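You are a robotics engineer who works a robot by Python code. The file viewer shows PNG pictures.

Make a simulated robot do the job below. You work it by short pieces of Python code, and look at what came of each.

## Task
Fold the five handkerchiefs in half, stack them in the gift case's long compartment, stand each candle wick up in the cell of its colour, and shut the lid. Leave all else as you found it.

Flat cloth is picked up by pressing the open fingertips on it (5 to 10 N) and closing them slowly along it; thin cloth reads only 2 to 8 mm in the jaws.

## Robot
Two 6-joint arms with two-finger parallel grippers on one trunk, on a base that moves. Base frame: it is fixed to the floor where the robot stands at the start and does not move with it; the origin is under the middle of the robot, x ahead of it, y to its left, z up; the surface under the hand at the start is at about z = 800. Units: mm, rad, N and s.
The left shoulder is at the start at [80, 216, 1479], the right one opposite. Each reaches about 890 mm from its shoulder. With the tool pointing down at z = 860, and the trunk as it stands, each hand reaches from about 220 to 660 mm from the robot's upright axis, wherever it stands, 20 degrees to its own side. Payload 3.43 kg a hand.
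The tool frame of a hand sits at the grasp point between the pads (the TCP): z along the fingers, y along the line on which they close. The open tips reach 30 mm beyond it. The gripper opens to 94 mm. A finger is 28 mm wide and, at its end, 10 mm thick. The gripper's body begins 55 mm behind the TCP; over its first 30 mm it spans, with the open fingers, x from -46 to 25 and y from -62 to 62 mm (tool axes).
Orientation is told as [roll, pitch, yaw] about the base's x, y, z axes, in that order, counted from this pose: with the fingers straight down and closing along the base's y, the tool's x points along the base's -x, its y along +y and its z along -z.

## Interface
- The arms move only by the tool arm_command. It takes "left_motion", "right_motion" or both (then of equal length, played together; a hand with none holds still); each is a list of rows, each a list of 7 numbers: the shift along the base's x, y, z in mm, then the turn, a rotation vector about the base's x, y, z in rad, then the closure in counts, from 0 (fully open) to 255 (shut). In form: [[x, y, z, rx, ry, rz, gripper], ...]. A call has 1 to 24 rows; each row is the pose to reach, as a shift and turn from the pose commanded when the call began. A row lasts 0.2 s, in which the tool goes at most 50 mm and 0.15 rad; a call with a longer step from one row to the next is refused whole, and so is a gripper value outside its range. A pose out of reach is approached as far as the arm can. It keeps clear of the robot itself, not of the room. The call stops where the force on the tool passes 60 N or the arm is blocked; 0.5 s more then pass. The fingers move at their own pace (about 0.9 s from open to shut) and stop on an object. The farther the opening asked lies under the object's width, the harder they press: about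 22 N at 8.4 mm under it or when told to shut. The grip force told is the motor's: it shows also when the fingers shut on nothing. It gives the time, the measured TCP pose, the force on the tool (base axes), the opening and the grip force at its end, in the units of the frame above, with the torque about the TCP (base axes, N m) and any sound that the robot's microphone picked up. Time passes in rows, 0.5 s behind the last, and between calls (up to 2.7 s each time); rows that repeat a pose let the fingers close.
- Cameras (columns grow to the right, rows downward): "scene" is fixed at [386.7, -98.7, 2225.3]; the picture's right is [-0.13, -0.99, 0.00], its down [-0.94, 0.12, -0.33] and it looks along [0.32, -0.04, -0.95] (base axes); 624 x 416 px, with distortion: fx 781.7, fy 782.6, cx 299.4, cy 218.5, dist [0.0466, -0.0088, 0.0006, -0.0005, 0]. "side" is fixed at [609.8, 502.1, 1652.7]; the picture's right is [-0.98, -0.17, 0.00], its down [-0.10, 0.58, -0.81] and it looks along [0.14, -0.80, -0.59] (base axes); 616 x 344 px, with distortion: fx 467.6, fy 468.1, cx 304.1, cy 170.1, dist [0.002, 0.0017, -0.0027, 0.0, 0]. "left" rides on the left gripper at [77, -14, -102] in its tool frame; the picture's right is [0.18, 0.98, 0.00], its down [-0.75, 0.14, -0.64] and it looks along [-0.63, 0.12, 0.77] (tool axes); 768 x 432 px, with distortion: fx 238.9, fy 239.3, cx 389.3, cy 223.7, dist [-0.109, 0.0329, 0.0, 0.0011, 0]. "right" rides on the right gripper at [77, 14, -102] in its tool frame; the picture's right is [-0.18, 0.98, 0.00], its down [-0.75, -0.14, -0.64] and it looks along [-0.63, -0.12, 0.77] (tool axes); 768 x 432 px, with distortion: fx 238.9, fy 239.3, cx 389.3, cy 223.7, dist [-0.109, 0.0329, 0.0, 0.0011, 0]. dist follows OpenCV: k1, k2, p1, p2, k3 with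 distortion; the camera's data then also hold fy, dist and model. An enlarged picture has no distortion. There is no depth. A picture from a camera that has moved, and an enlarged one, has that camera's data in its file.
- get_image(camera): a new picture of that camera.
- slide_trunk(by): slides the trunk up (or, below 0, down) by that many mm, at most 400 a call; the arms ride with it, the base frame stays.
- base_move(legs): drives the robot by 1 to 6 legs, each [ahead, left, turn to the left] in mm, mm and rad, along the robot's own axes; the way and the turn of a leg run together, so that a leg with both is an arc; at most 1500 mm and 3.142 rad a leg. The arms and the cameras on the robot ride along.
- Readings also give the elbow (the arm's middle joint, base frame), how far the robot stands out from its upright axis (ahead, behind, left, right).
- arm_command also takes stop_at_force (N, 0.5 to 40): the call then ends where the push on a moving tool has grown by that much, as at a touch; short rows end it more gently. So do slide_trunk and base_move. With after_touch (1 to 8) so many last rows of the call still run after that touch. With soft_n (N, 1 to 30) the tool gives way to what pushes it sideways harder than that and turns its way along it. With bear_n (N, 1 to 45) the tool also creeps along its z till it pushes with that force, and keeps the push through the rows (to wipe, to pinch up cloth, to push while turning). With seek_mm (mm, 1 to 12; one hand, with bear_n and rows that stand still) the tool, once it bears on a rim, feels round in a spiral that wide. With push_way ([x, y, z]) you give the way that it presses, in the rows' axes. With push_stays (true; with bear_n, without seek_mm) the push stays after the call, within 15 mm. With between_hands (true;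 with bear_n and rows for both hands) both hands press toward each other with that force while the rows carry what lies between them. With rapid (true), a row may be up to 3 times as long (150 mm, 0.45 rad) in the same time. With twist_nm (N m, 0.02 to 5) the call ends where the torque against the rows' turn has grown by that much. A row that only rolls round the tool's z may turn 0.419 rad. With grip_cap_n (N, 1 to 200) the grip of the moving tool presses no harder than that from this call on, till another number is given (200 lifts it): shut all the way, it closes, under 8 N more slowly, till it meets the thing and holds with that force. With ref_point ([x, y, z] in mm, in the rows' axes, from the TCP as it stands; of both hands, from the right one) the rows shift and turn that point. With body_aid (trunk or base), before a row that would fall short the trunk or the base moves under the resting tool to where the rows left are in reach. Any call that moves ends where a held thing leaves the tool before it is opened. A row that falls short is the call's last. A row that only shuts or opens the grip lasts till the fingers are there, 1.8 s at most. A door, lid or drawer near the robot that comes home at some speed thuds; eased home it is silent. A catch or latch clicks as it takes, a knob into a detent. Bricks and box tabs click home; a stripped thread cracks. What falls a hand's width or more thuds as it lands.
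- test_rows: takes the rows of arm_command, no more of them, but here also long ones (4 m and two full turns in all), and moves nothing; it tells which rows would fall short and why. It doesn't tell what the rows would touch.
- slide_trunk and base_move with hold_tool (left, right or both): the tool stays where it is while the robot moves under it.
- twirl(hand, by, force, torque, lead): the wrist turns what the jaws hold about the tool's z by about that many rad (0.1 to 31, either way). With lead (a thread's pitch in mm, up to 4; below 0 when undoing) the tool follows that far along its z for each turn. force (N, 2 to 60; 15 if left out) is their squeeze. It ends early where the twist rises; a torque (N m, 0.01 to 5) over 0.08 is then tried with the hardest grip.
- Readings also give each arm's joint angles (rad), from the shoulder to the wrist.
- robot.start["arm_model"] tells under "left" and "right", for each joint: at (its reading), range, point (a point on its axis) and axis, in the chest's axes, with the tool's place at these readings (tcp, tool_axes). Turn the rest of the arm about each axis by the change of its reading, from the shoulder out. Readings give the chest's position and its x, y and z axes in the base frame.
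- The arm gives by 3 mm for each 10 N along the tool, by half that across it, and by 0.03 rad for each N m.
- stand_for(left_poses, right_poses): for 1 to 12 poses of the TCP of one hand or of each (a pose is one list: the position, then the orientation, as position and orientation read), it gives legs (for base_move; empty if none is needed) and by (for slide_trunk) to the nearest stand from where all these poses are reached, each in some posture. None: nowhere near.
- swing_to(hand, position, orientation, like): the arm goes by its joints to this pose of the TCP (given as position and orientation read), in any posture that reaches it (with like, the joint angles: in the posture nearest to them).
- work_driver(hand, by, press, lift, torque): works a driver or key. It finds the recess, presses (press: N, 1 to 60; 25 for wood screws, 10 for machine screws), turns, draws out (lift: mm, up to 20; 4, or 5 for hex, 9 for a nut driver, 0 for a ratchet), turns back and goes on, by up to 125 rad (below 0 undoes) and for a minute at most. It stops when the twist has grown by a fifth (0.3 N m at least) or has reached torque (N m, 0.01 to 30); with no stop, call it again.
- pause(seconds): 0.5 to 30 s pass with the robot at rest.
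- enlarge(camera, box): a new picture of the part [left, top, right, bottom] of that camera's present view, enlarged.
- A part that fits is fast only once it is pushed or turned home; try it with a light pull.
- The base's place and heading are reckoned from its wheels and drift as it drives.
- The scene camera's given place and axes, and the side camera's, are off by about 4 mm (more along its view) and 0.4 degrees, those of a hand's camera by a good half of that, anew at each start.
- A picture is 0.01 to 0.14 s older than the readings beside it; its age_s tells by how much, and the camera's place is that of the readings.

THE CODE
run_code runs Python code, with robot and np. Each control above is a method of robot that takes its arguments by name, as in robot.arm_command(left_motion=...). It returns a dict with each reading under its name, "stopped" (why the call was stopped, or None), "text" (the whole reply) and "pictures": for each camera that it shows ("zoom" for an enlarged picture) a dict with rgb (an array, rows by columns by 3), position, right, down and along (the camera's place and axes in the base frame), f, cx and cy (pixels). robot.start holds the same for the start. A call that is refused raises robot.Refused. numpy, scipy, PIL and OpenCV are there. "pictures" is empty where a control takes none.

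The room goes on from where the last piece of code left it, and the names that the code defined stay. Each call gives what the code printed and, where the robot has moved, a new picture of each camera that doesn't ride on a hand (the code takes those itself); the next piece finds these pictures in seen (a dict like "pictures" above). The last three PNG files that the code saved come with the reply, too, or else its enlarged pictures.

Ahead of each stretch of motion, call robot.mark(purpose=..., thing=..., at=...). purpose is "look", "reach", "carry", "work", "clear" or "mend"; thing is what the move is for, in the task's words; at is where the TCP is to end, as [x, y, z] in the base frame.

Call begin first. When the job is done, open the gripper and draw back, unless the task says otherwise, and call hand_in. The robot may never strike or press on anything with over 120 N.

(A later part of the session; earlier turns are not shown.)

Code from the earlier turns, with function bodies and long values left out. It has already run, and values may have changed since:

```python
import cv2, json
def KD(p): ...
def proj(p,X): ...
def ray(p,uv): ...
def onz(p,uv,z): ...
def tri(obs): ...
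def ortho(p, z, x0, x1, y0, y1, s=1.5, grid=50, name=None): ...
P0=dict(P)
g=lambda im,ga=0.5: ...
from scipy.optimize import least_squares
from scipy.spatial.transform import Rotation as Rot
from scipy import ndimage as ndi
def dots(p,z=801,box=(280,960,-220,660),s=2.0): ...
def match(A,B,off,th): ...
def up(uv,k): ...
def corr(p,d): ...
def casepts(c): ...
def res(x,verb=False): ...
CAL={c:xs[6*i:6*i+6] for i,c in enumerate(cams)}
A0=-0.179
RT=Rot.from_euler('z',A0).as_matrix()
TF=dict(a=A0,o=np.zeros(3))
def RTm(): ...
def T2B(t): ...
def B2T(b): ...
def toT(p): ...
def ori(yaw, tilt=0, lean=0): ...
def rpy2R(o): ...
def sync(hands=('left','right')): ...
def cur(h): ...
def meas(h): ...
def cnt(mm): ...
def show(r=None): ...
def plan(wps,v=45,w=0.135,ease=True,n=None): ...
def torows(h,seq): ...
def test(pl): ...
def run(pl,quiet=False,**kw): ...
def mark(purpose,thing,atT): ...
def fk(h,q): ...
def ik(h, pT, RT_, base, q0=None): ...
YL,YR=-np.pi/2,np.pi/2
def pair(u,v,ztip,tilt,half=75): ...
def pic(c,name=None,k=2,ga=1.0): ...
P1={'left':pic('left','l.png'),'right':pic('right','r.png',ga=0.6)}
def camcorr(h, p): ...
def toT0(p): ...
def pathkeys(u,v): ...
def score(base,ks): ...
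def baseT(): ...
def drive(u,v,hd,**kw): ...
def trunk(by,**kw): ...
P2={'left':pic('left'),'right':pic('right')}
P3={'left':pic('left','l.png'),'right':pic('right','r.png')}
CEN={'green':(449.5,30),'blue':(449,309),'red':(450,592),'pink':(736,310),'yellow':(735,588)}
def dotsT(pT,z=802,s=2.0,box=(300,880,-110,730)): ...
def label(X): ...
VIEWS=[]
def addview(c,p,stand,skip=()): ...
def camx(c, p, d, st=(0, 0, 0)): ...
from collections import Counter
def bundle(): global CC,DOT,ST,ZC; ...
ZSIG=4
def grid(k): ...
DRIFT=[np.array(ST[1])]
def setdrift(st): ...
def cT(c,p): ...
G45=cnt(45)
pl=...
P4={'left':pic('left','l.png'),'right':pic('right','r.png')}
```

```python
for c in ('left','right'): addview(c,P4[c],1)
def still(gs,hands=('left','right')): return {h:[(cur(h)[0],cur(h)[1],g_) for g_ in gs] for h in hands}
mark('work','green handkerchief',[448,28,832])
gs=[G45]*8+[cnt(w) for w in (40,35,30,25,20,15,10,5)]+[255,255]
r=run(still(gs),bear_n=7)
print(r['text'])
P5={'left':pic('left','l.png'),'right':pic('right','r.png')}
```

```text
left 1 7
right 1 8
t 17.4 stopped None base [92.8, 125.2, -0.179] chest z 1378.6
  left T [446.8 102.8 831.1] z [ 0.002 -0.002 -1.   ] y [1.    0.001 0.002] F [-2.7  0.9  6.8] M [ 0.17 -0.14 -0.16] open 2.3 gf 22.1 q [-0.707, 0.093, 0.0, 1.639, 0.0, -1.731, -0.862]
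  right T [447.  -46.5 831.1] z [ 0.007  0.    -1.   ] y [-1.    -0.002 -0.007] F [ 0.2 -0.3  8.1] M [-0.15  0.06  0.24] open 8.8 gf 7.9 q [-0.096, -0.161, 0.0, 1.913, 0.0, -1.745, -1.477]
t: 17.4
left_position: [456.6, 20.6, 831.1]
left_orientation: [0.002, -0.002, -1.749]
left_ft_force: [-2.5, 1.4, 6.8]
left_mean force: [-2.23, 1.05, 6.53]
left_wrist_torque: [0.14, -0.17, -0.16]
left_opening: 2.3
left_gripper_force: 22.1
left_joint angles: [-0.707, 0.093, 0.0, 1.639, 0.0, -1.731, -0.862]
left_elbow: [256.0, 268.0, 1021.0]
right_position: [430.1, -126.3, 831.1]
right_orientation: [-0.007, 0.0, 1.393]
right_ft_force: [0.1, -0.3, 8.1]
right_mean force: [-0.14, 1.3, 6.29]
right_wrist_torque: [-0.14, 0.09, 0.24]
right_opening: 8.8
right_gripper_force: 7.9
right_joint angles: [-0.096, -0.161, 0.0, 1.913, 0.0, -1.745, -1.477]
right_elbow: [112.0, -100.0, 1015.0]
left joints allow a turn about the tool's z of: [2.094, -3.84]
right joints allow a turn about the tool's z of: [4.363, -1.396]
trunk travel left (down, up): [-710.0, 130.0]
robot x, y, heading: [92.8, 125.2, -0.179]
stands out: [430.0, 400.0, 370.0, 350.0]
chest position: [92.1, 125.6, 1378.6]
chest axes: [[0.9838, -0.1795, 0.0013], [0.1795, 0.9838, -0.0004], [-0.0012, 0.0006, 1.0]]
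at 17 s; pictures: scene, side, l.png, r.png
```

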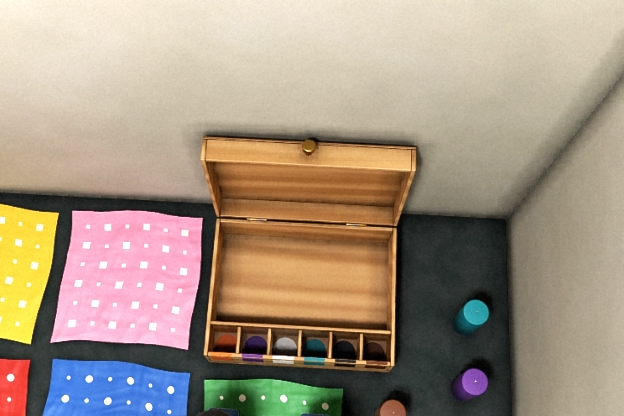

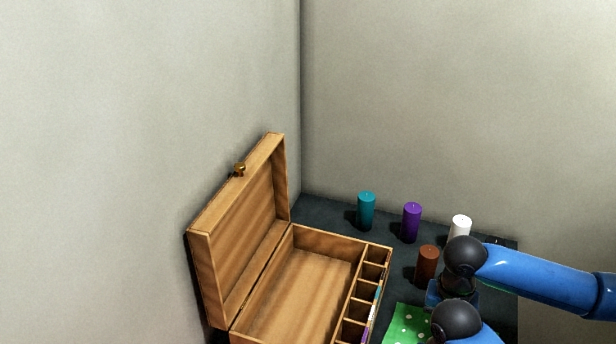

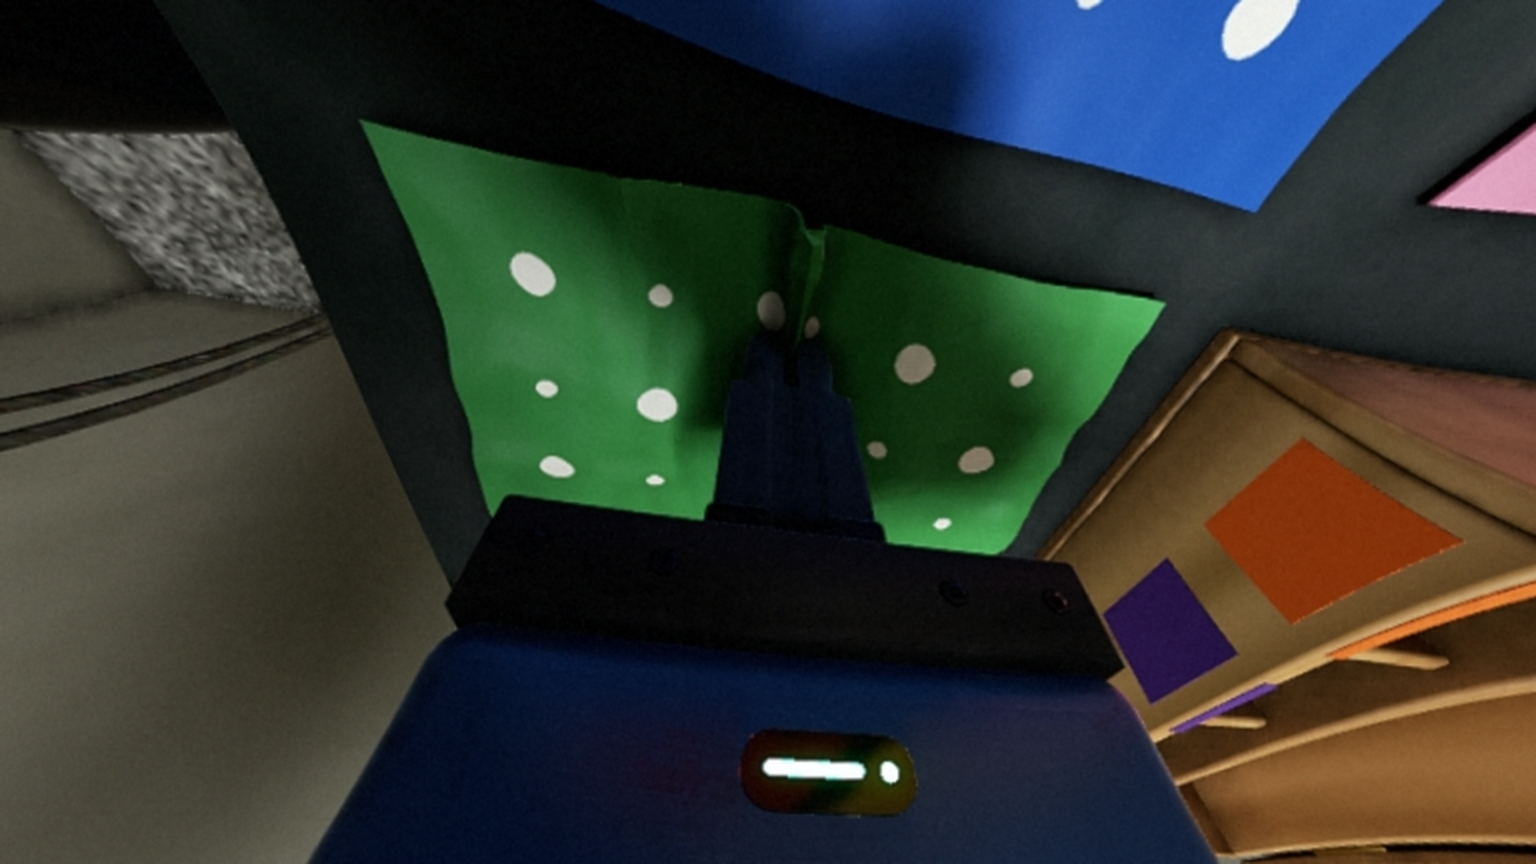

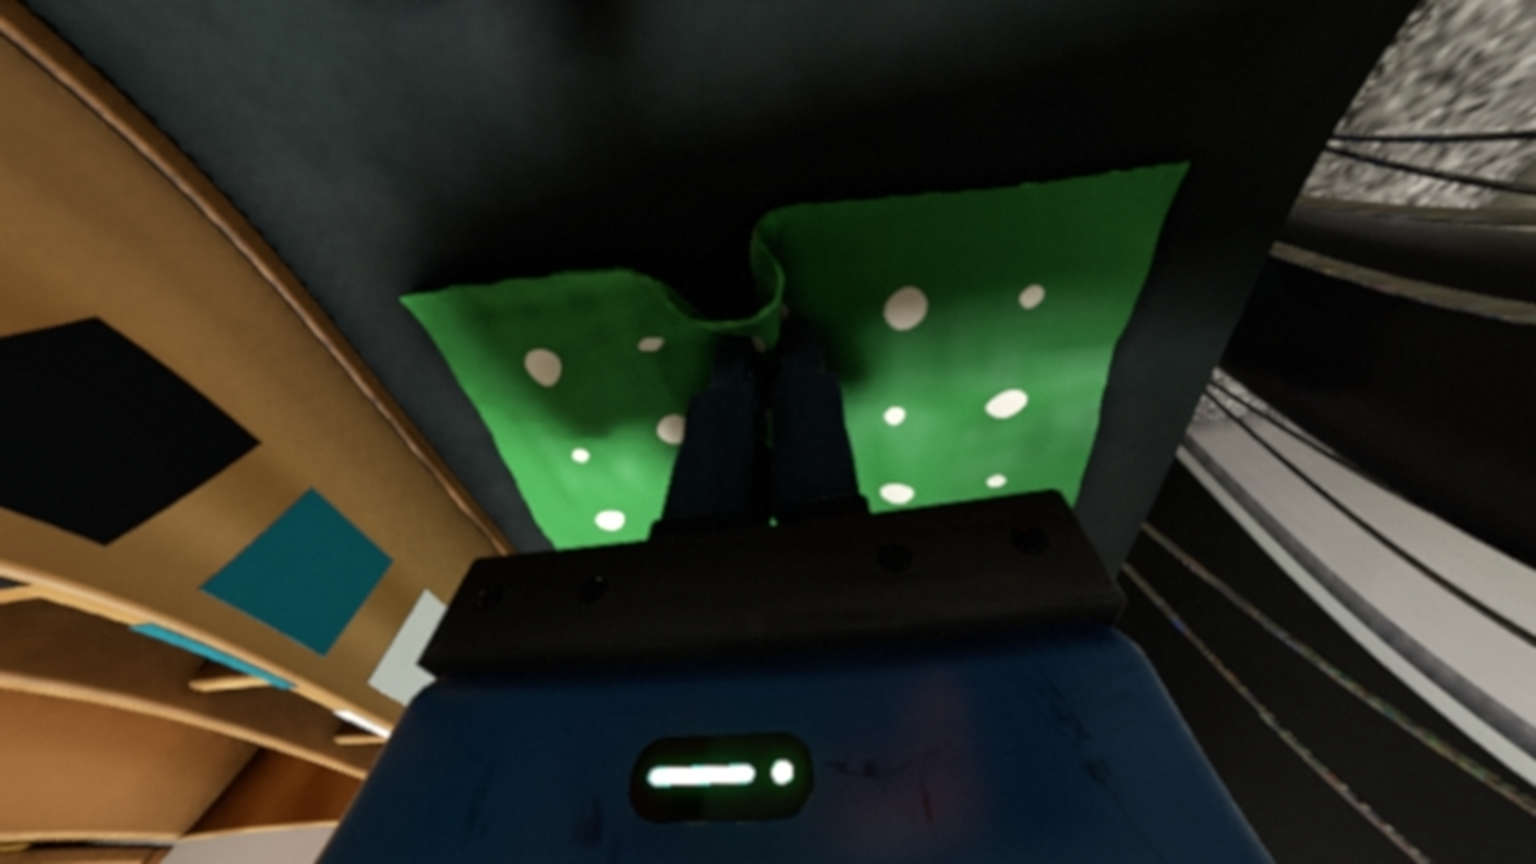

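```python
sync()
for h,uvs in (('left',[(360,120),(1166,303)]),('right',[(401,298),(1189,162)])):
    print(h,[onz(cT(h,P5[h]),up(uv,2),802.5).round(1) for uv in uvs])
def wp2(lst,half=75):
    o={'left':[],'right':[]}
    for u,v,z,t,g_ in lst:
        d=pair(u,v,z,t,half)
        for h in o: o[h].append((d[h][0],d[h][1],g_))
    return o
pl=plan(wp2([(447.5,28,825,0,255),(452,28,905,0.15,255),(480,22,965,0.35,255),(535,12,1005,0.48,255)]),v=[12,22,28,28])
test(pl)
mark('work','green handkerchief',[520,12,1030])
r=run(pl)
P6={'left':pic('left','l.png'),'right':pic('right','r.png')}
```

```text
left [array([333.1, 156.2, 802.5]), array([556.8, 151. , 802.5])]
right [array([551.8, -91.9, 802.5]), array([333.8, -88.3, 802.5])]
12 rows: every row is in reach
t 20.3 stopped None base [92.8, 125.2, -0.179] chest z 1378.6
  left T [ 522.2   87.5 1029. ] z [ 0.457  0.002 -0.889] y [0.889 0.    0.457] F [-1.7 -0.8 -0.7] M [ 0.02 -0.29 -0.07] open 2.1 gf 21.9 q [-0.77, 0.232, 0.0, 2.042, -0.346, -1.901, -0.974]
  right T [ 521.7  -63.3 1027.7] z [ 0.457  0.    -0.889] y [-0.889  0.004 -0.457] F [-2.  -1.8 -1.6] M [ 0.15 -0.25  0.24] open 8.3 gf 7.3 q [-0.045, -0.037, 0.0, 2.381, -0.021, -1.869, -1.534]
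at 21 s; pictures: scene, side, l.png, r.png
```

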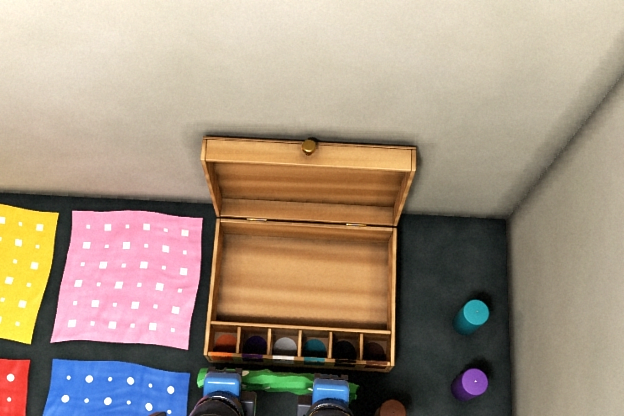

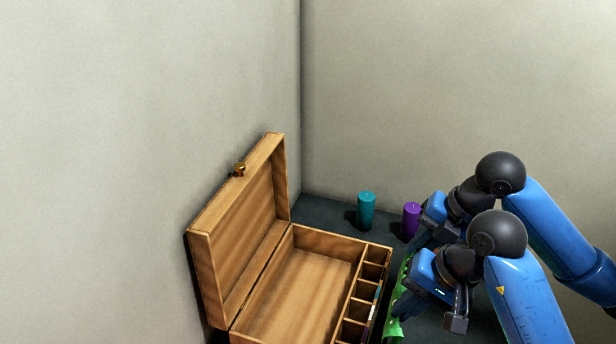

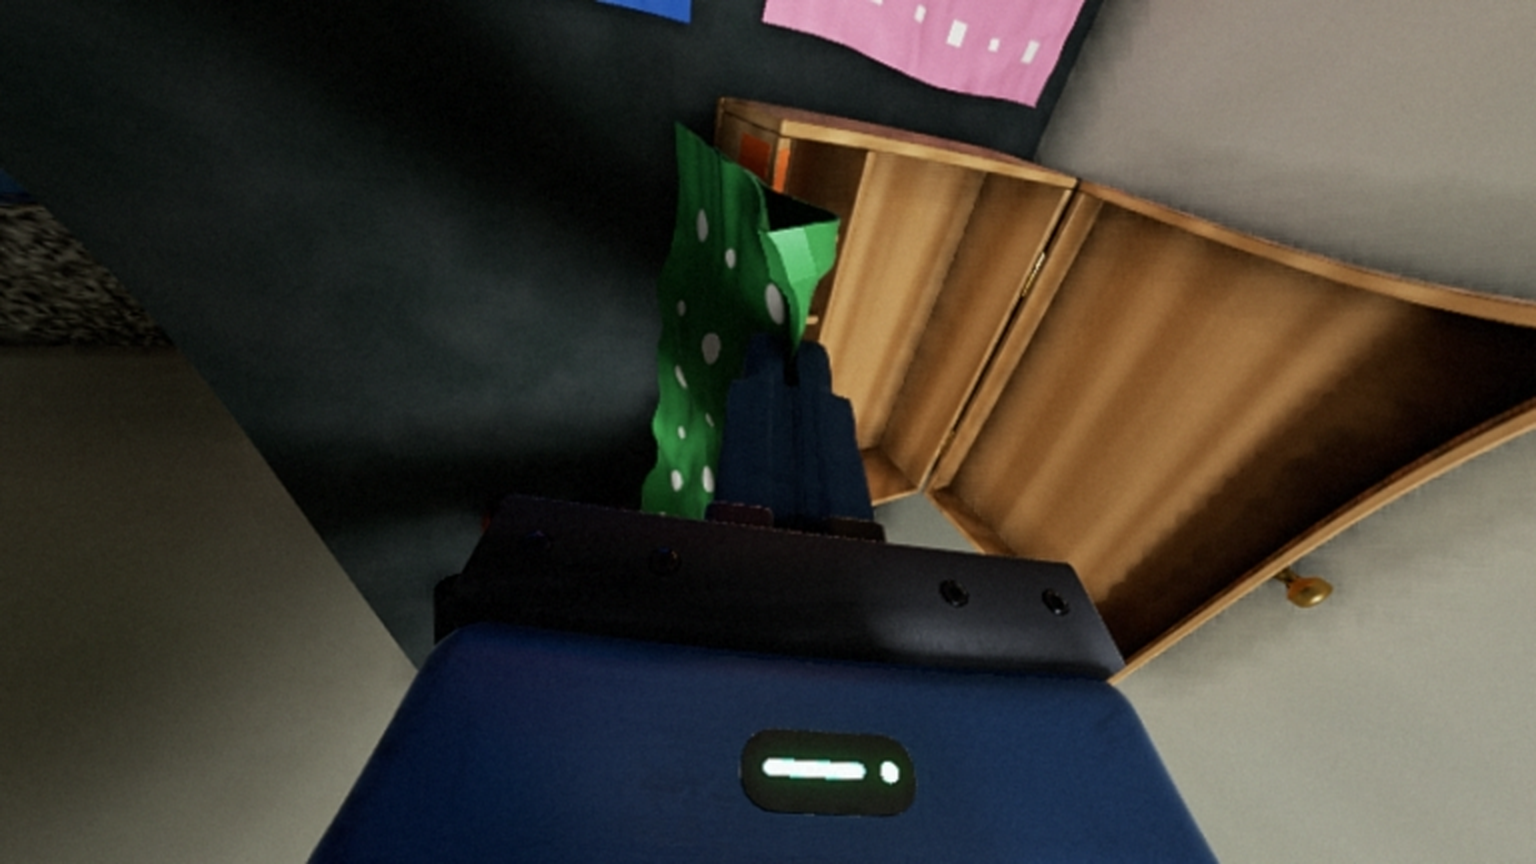

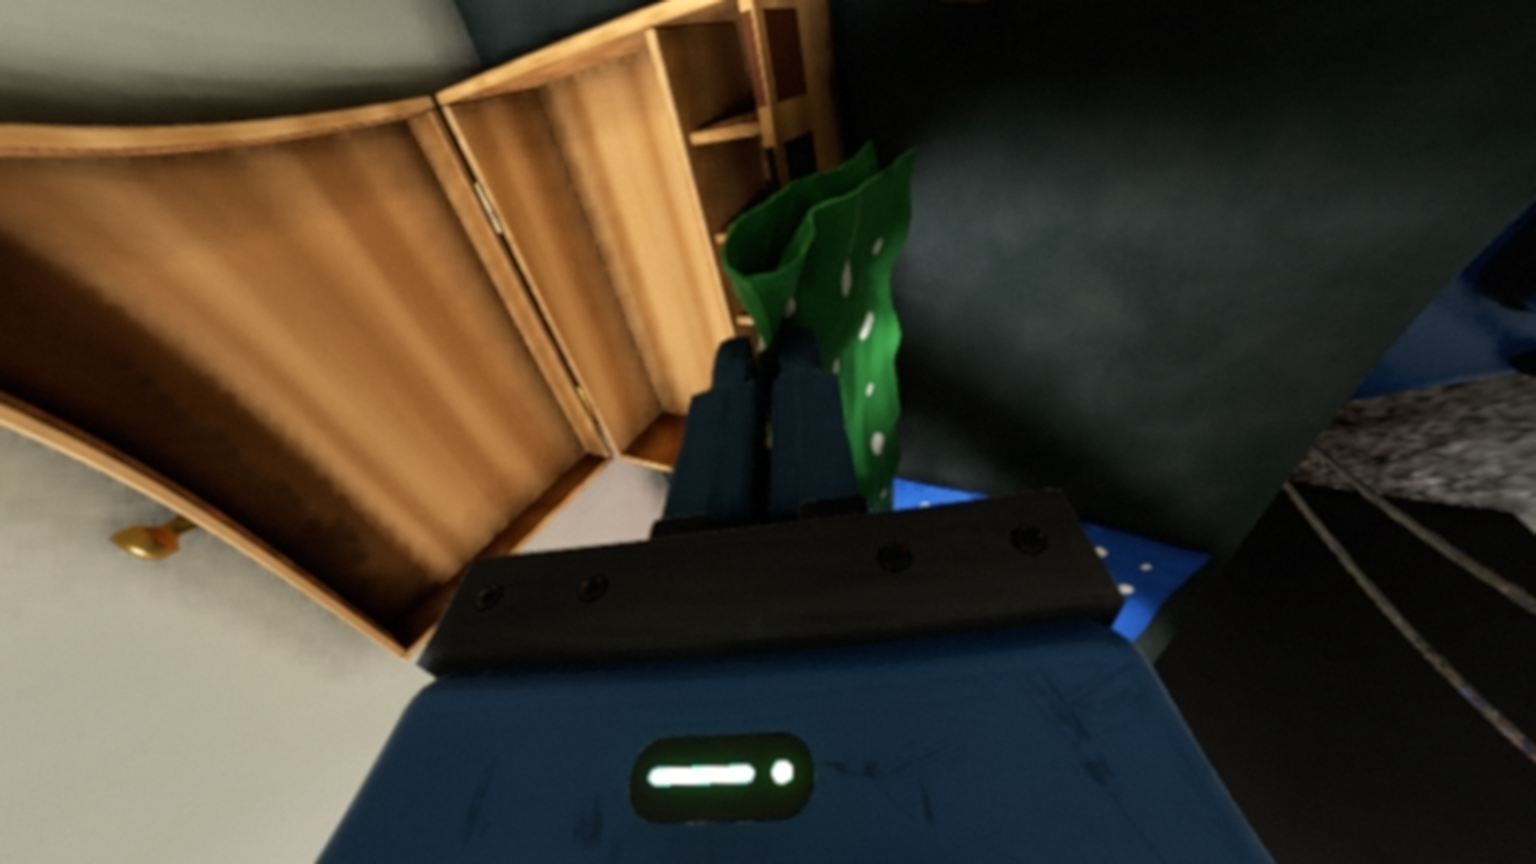

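```python
def onv(p,uv,v):
    C,d=ray(p,uv); return C+d*(v-C[1])/d[1]
for v in (132,137): print(onv(cT('left',P6['left']),up((677,122),2),v).round(1))
for uv in [(870,140),(915,148)]:
    for v in (-105,-112): print(onv(cT('right',P6['right']),up(uv,2),v).round(1))
z1=robot.enlarge(camera='side',box=[340,220,500,344])
z2=robot.enlarge(camera='scene',box=[185,330,375,416])
```

```text
[561.6 132.  801.1]
[547.  137.  846.3]
[ 542.2 -105.   872.4]
[ 525.2 -112.   922.5]
[ 513.6 -105.   904.4]
[ 502.7 -112.   947.8]
at 21 s; pictures: 044_zoom.png, 045_zoom.png
```

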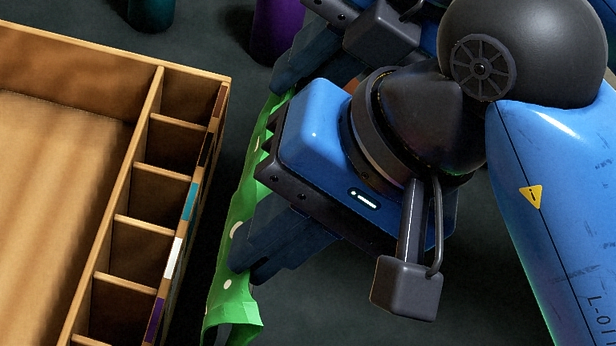

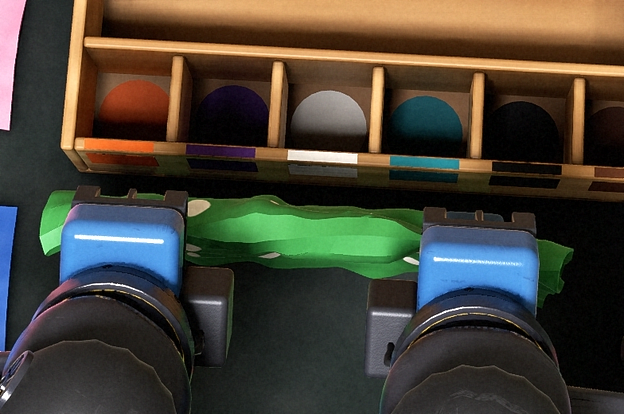

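```python
zs=z2['pictures']['zoom']; 
print(tri([(cT('scene',zs),(541,307)),(cT('right',P6['right']),up((915,148),2))]))
VC=-15
pl=plan(wp2([(600,0,1020,0.48,255),(740,VC,1018,0.5,255),(798,VC,985,0.5,255),(808,VC,930,0.5,255)]),v=[35,35,28,20])
test(pl)
mark('carry','green handkerchief',[794,VC,956])
r=run(pl)
P7={'left':pic('left','l.png'),'right':pic('right','r.png')}
```

```text
(array([ 516.406, -103.556,  894.44 ]), [0.3, 0.3])
13 rows: every row is in reach
t 24.4 stopped None base [92.8, 125.2, -0.179] chest z 1378.6
  left T [794.4  60.5 953.4] z [ 0.477  0.002 -0.879] y [0.879 0.003 0.477] F [-0.5  0.1  0.2] M [ 0.09 -0.17 -0.18] open 2.1 gf 22.1 q [-0.496, 0.883, 0.0, 0.668, -0.257, -1.121, -1.009]
  right T [793.9 -90.5 952.8] z [ 0.472  0.002 -0.881] y [-0.881  0.004 -0.472] F [-0.7 -0.1 -0.2] M [0.09 0.14 0.11] open 8.3 gf 7.2 q [0.028, 0.578, 0.0, 1.23, 0.016, -1.316, -1.597]
at 25 s; pictures: scene, side, l.png, r.png
```

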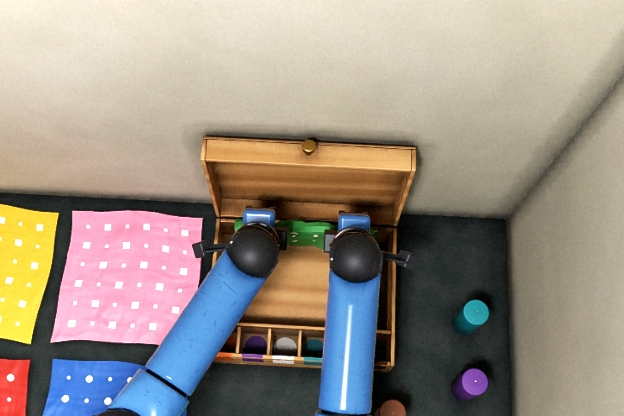

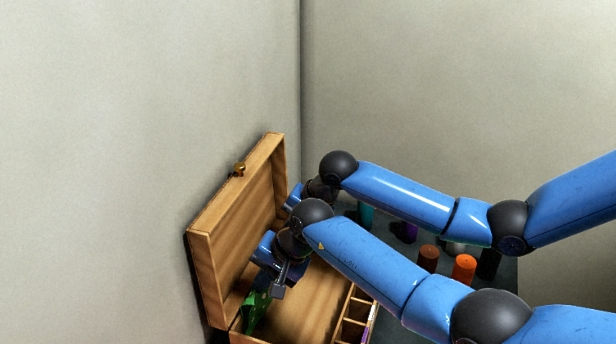

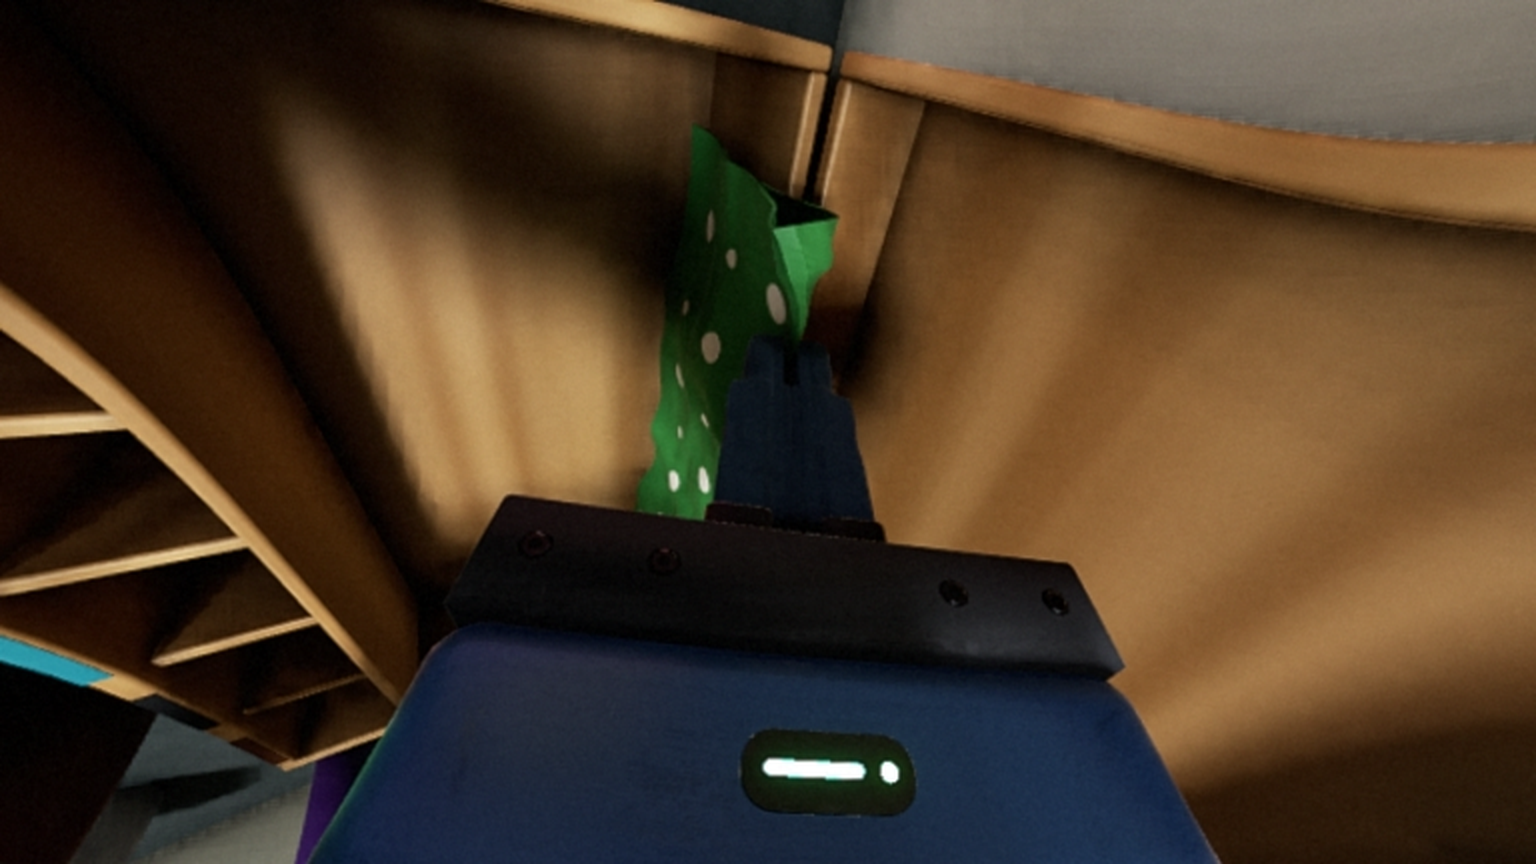

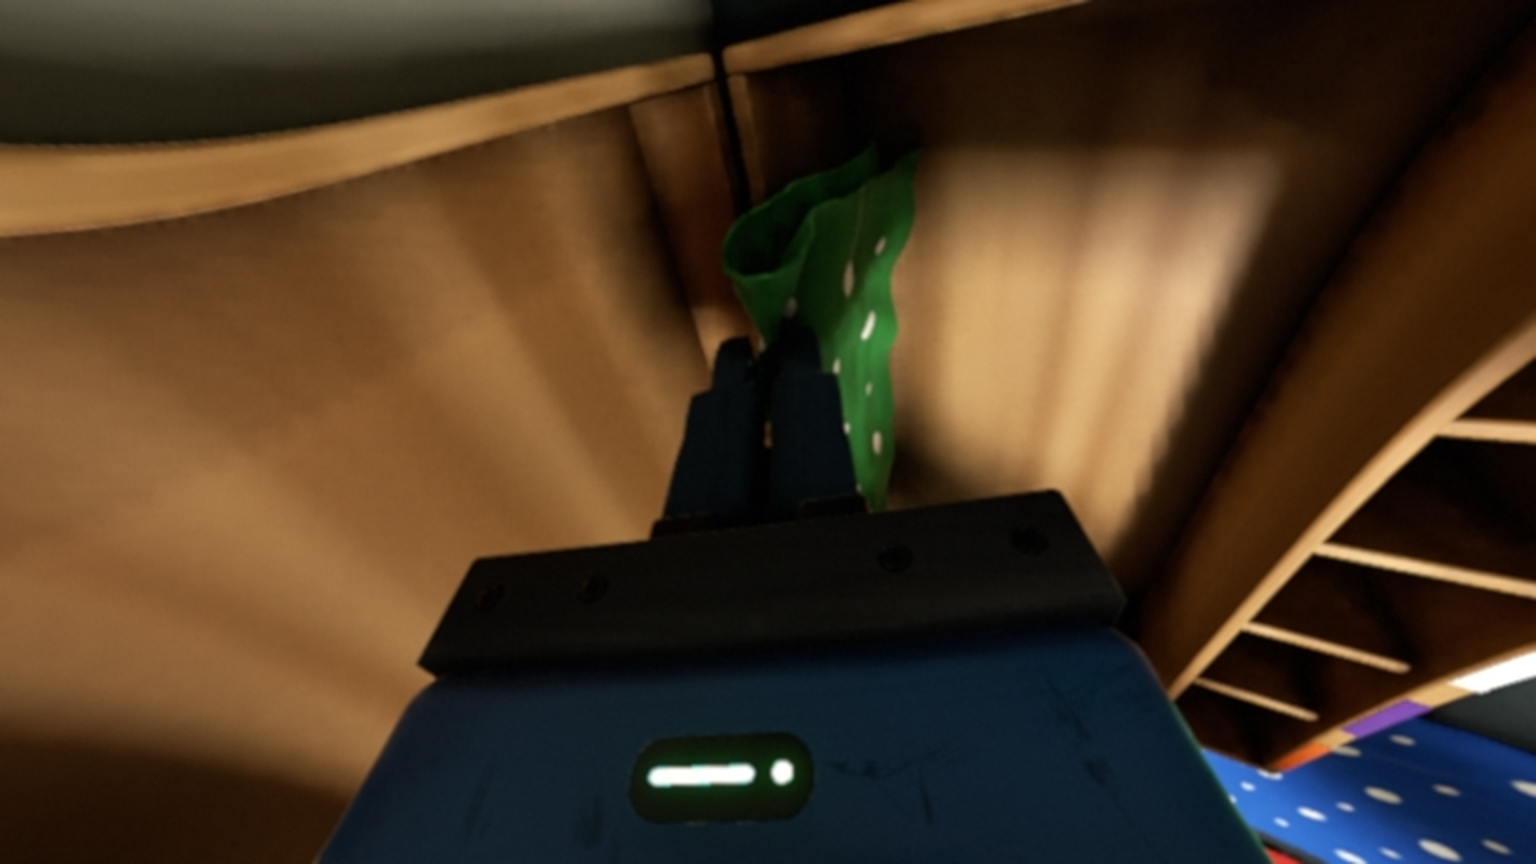

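```python
sync()
pl=plan(wp2([(803,VC,916,0.5,255),(786,VC,900,0.49,255),(755,VC,871,0.45,255),(725,VC,847,0.41,255),(699,VC,836,0.38,255)]),v=14)
test(pl)
mark('carry','green handkerchief',[688,VC,864])
r=run(pl)
P8={'left':pic('left','l.png'),'right':pic('right','r.png')}
```

```text
12 rows: every row is in reach
t 28.0 stopped None base [92.8, 125.2, -0.179] chest z 1378.6
  left T [687.9  60.1 863.8] z [ 0.375  0.    -0.927] y [ 0.927 -0.004  0.375] F [ 0.1 -0.2 -1.2] M [ 0.07 -0.27 -0.16] open 2.1 gf 22.1 q [-0.571, 0.579, 0.0, 0.977, -0.216, -1.237, -0.965]
  right T [688.3 -90.3 863.4] z [ 0.373 -0.003 -0.928] y [-0.928 -0.001 -0.373] F [ 0.5 -1.1 -1.5] M [0.3  0.14 0.19] open 8.3 gf 7.0 q [0.03, 0.297, 0.0, 1.426, 0.007, -1.339, -1.602]
at 28 s; pictures: scene, side, l.png, r.png
```

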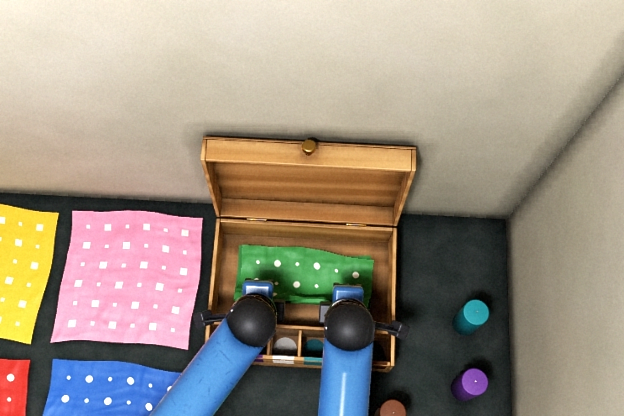

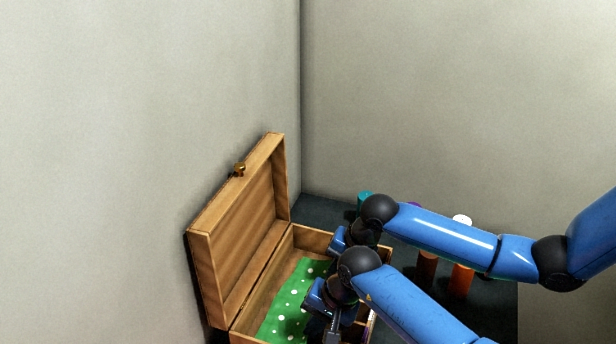

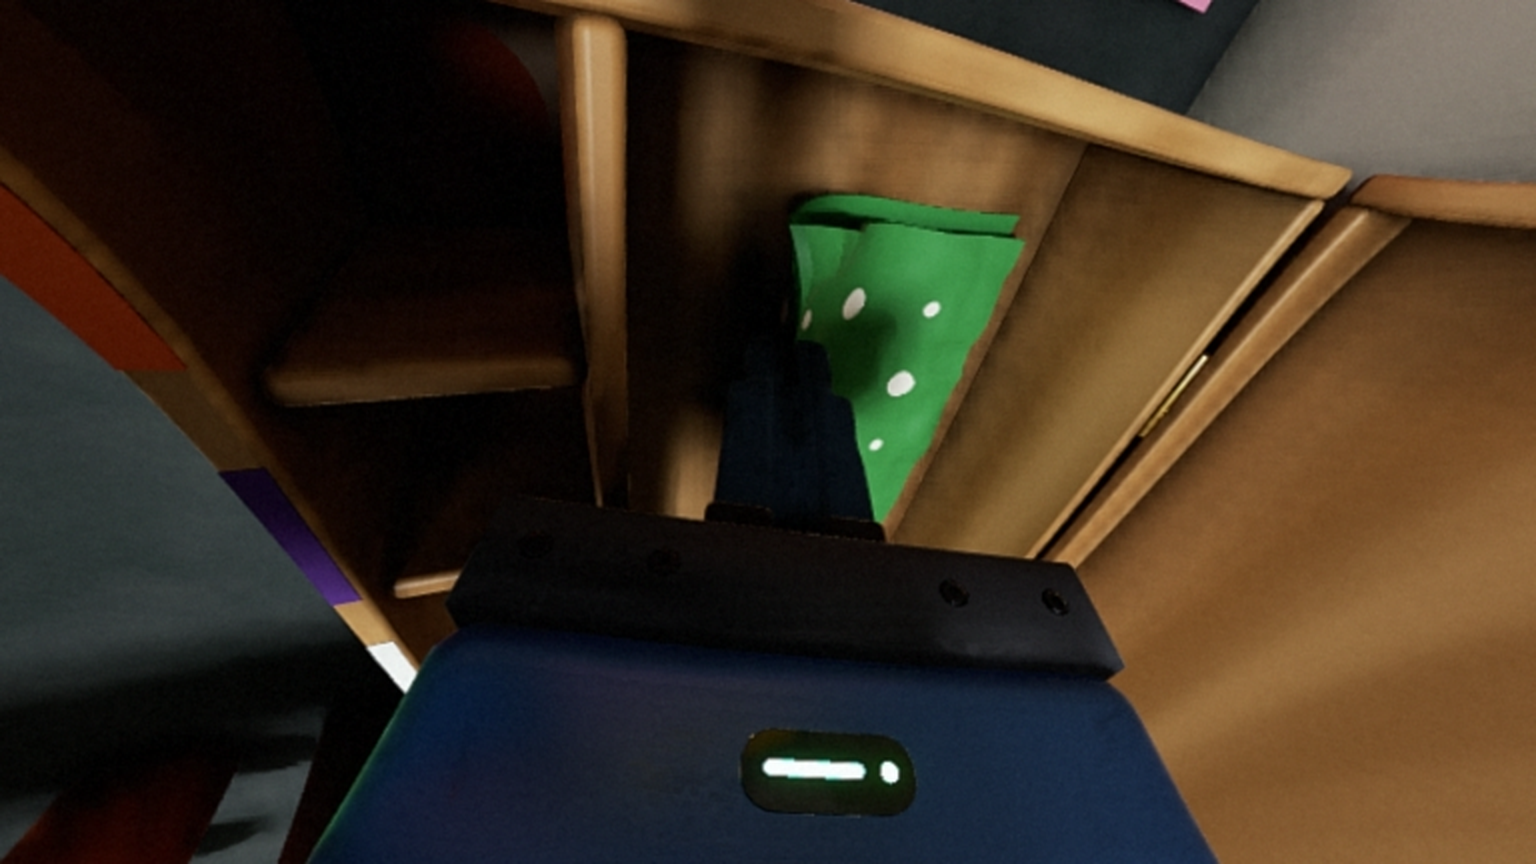

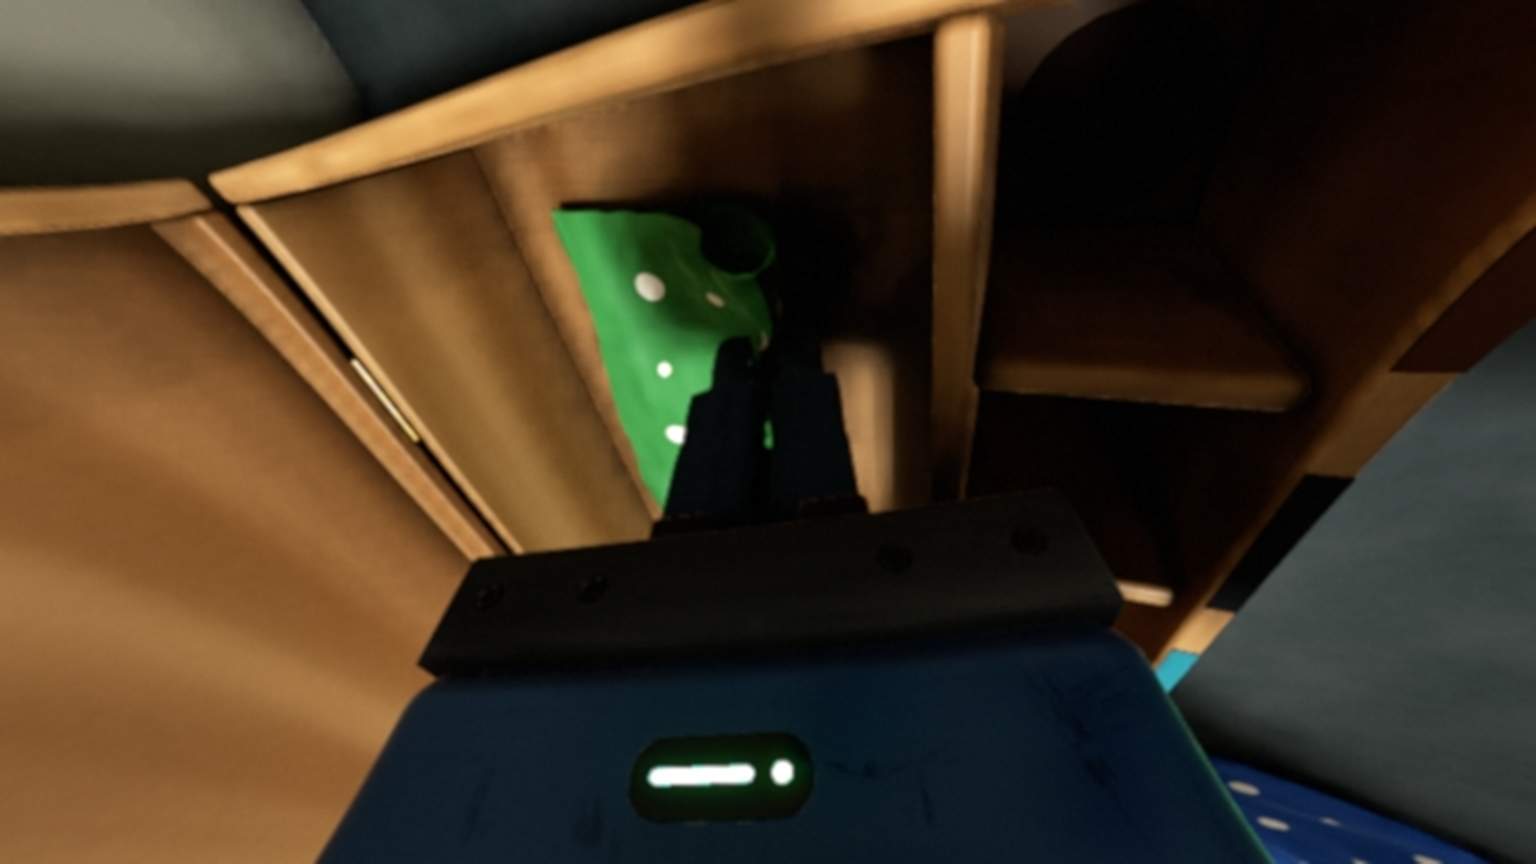

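```python
mark('clear','green handkerchief',[655,VC,945])
G26=cnt(26)
pl=plan(wp2([(688,VC,862,0.38,G26),(665,VC,925,0.36,cnt(34))]),v=[12,28])
for h in pl: pl[h]=[(cur(h)[0],cur(h)[1],G26)]+[(p,R,min(g_,G26)) for p,R,g_ in pl[h]]
r=run(pl)
P9={'left':pic('left','l.png'),'right':pic('right','r.png')}
def casepic(name='s.png',z=815):
    zz=robot.enlarge(camera='scene',box=[200,215,405,345])['pictures']['zoom']
    return ortho(cT('scene',zz),z,630,850,-190,160,s=3,grid=20,name=name)
casepic();
```

```text
t 30.9 stopped None base [92.8, 125.2, -0.179] chest z 1378.6
  left T [653.9  59.4 953.3] z [ 0.355  0.004 -0.935] y [ 0.935 -0.008  0.355] F [-0.4  0.4 -1.2] M [ 0.01 -0.25 -0.04] open 33.3 gf 0.0 q [-0.606, 0.51, 0.0, 1.381, -0.208, -1.59, -1.007]
  right T [655.1 -90.2 952.3] z [ 0.355 -0.005 -0.935] y [-0.935 -0.001 -0.355] F [-1.8 -0.4 -0.2] M [-0.06 -0.2   0.04] open 33.3 gf 0.0 q [0.031, 0.262, 0.0, 1.763, 0.007, -1.662, -1.602]
at 31 s; pictures: scene, side, l.png, r.png, s.png
```

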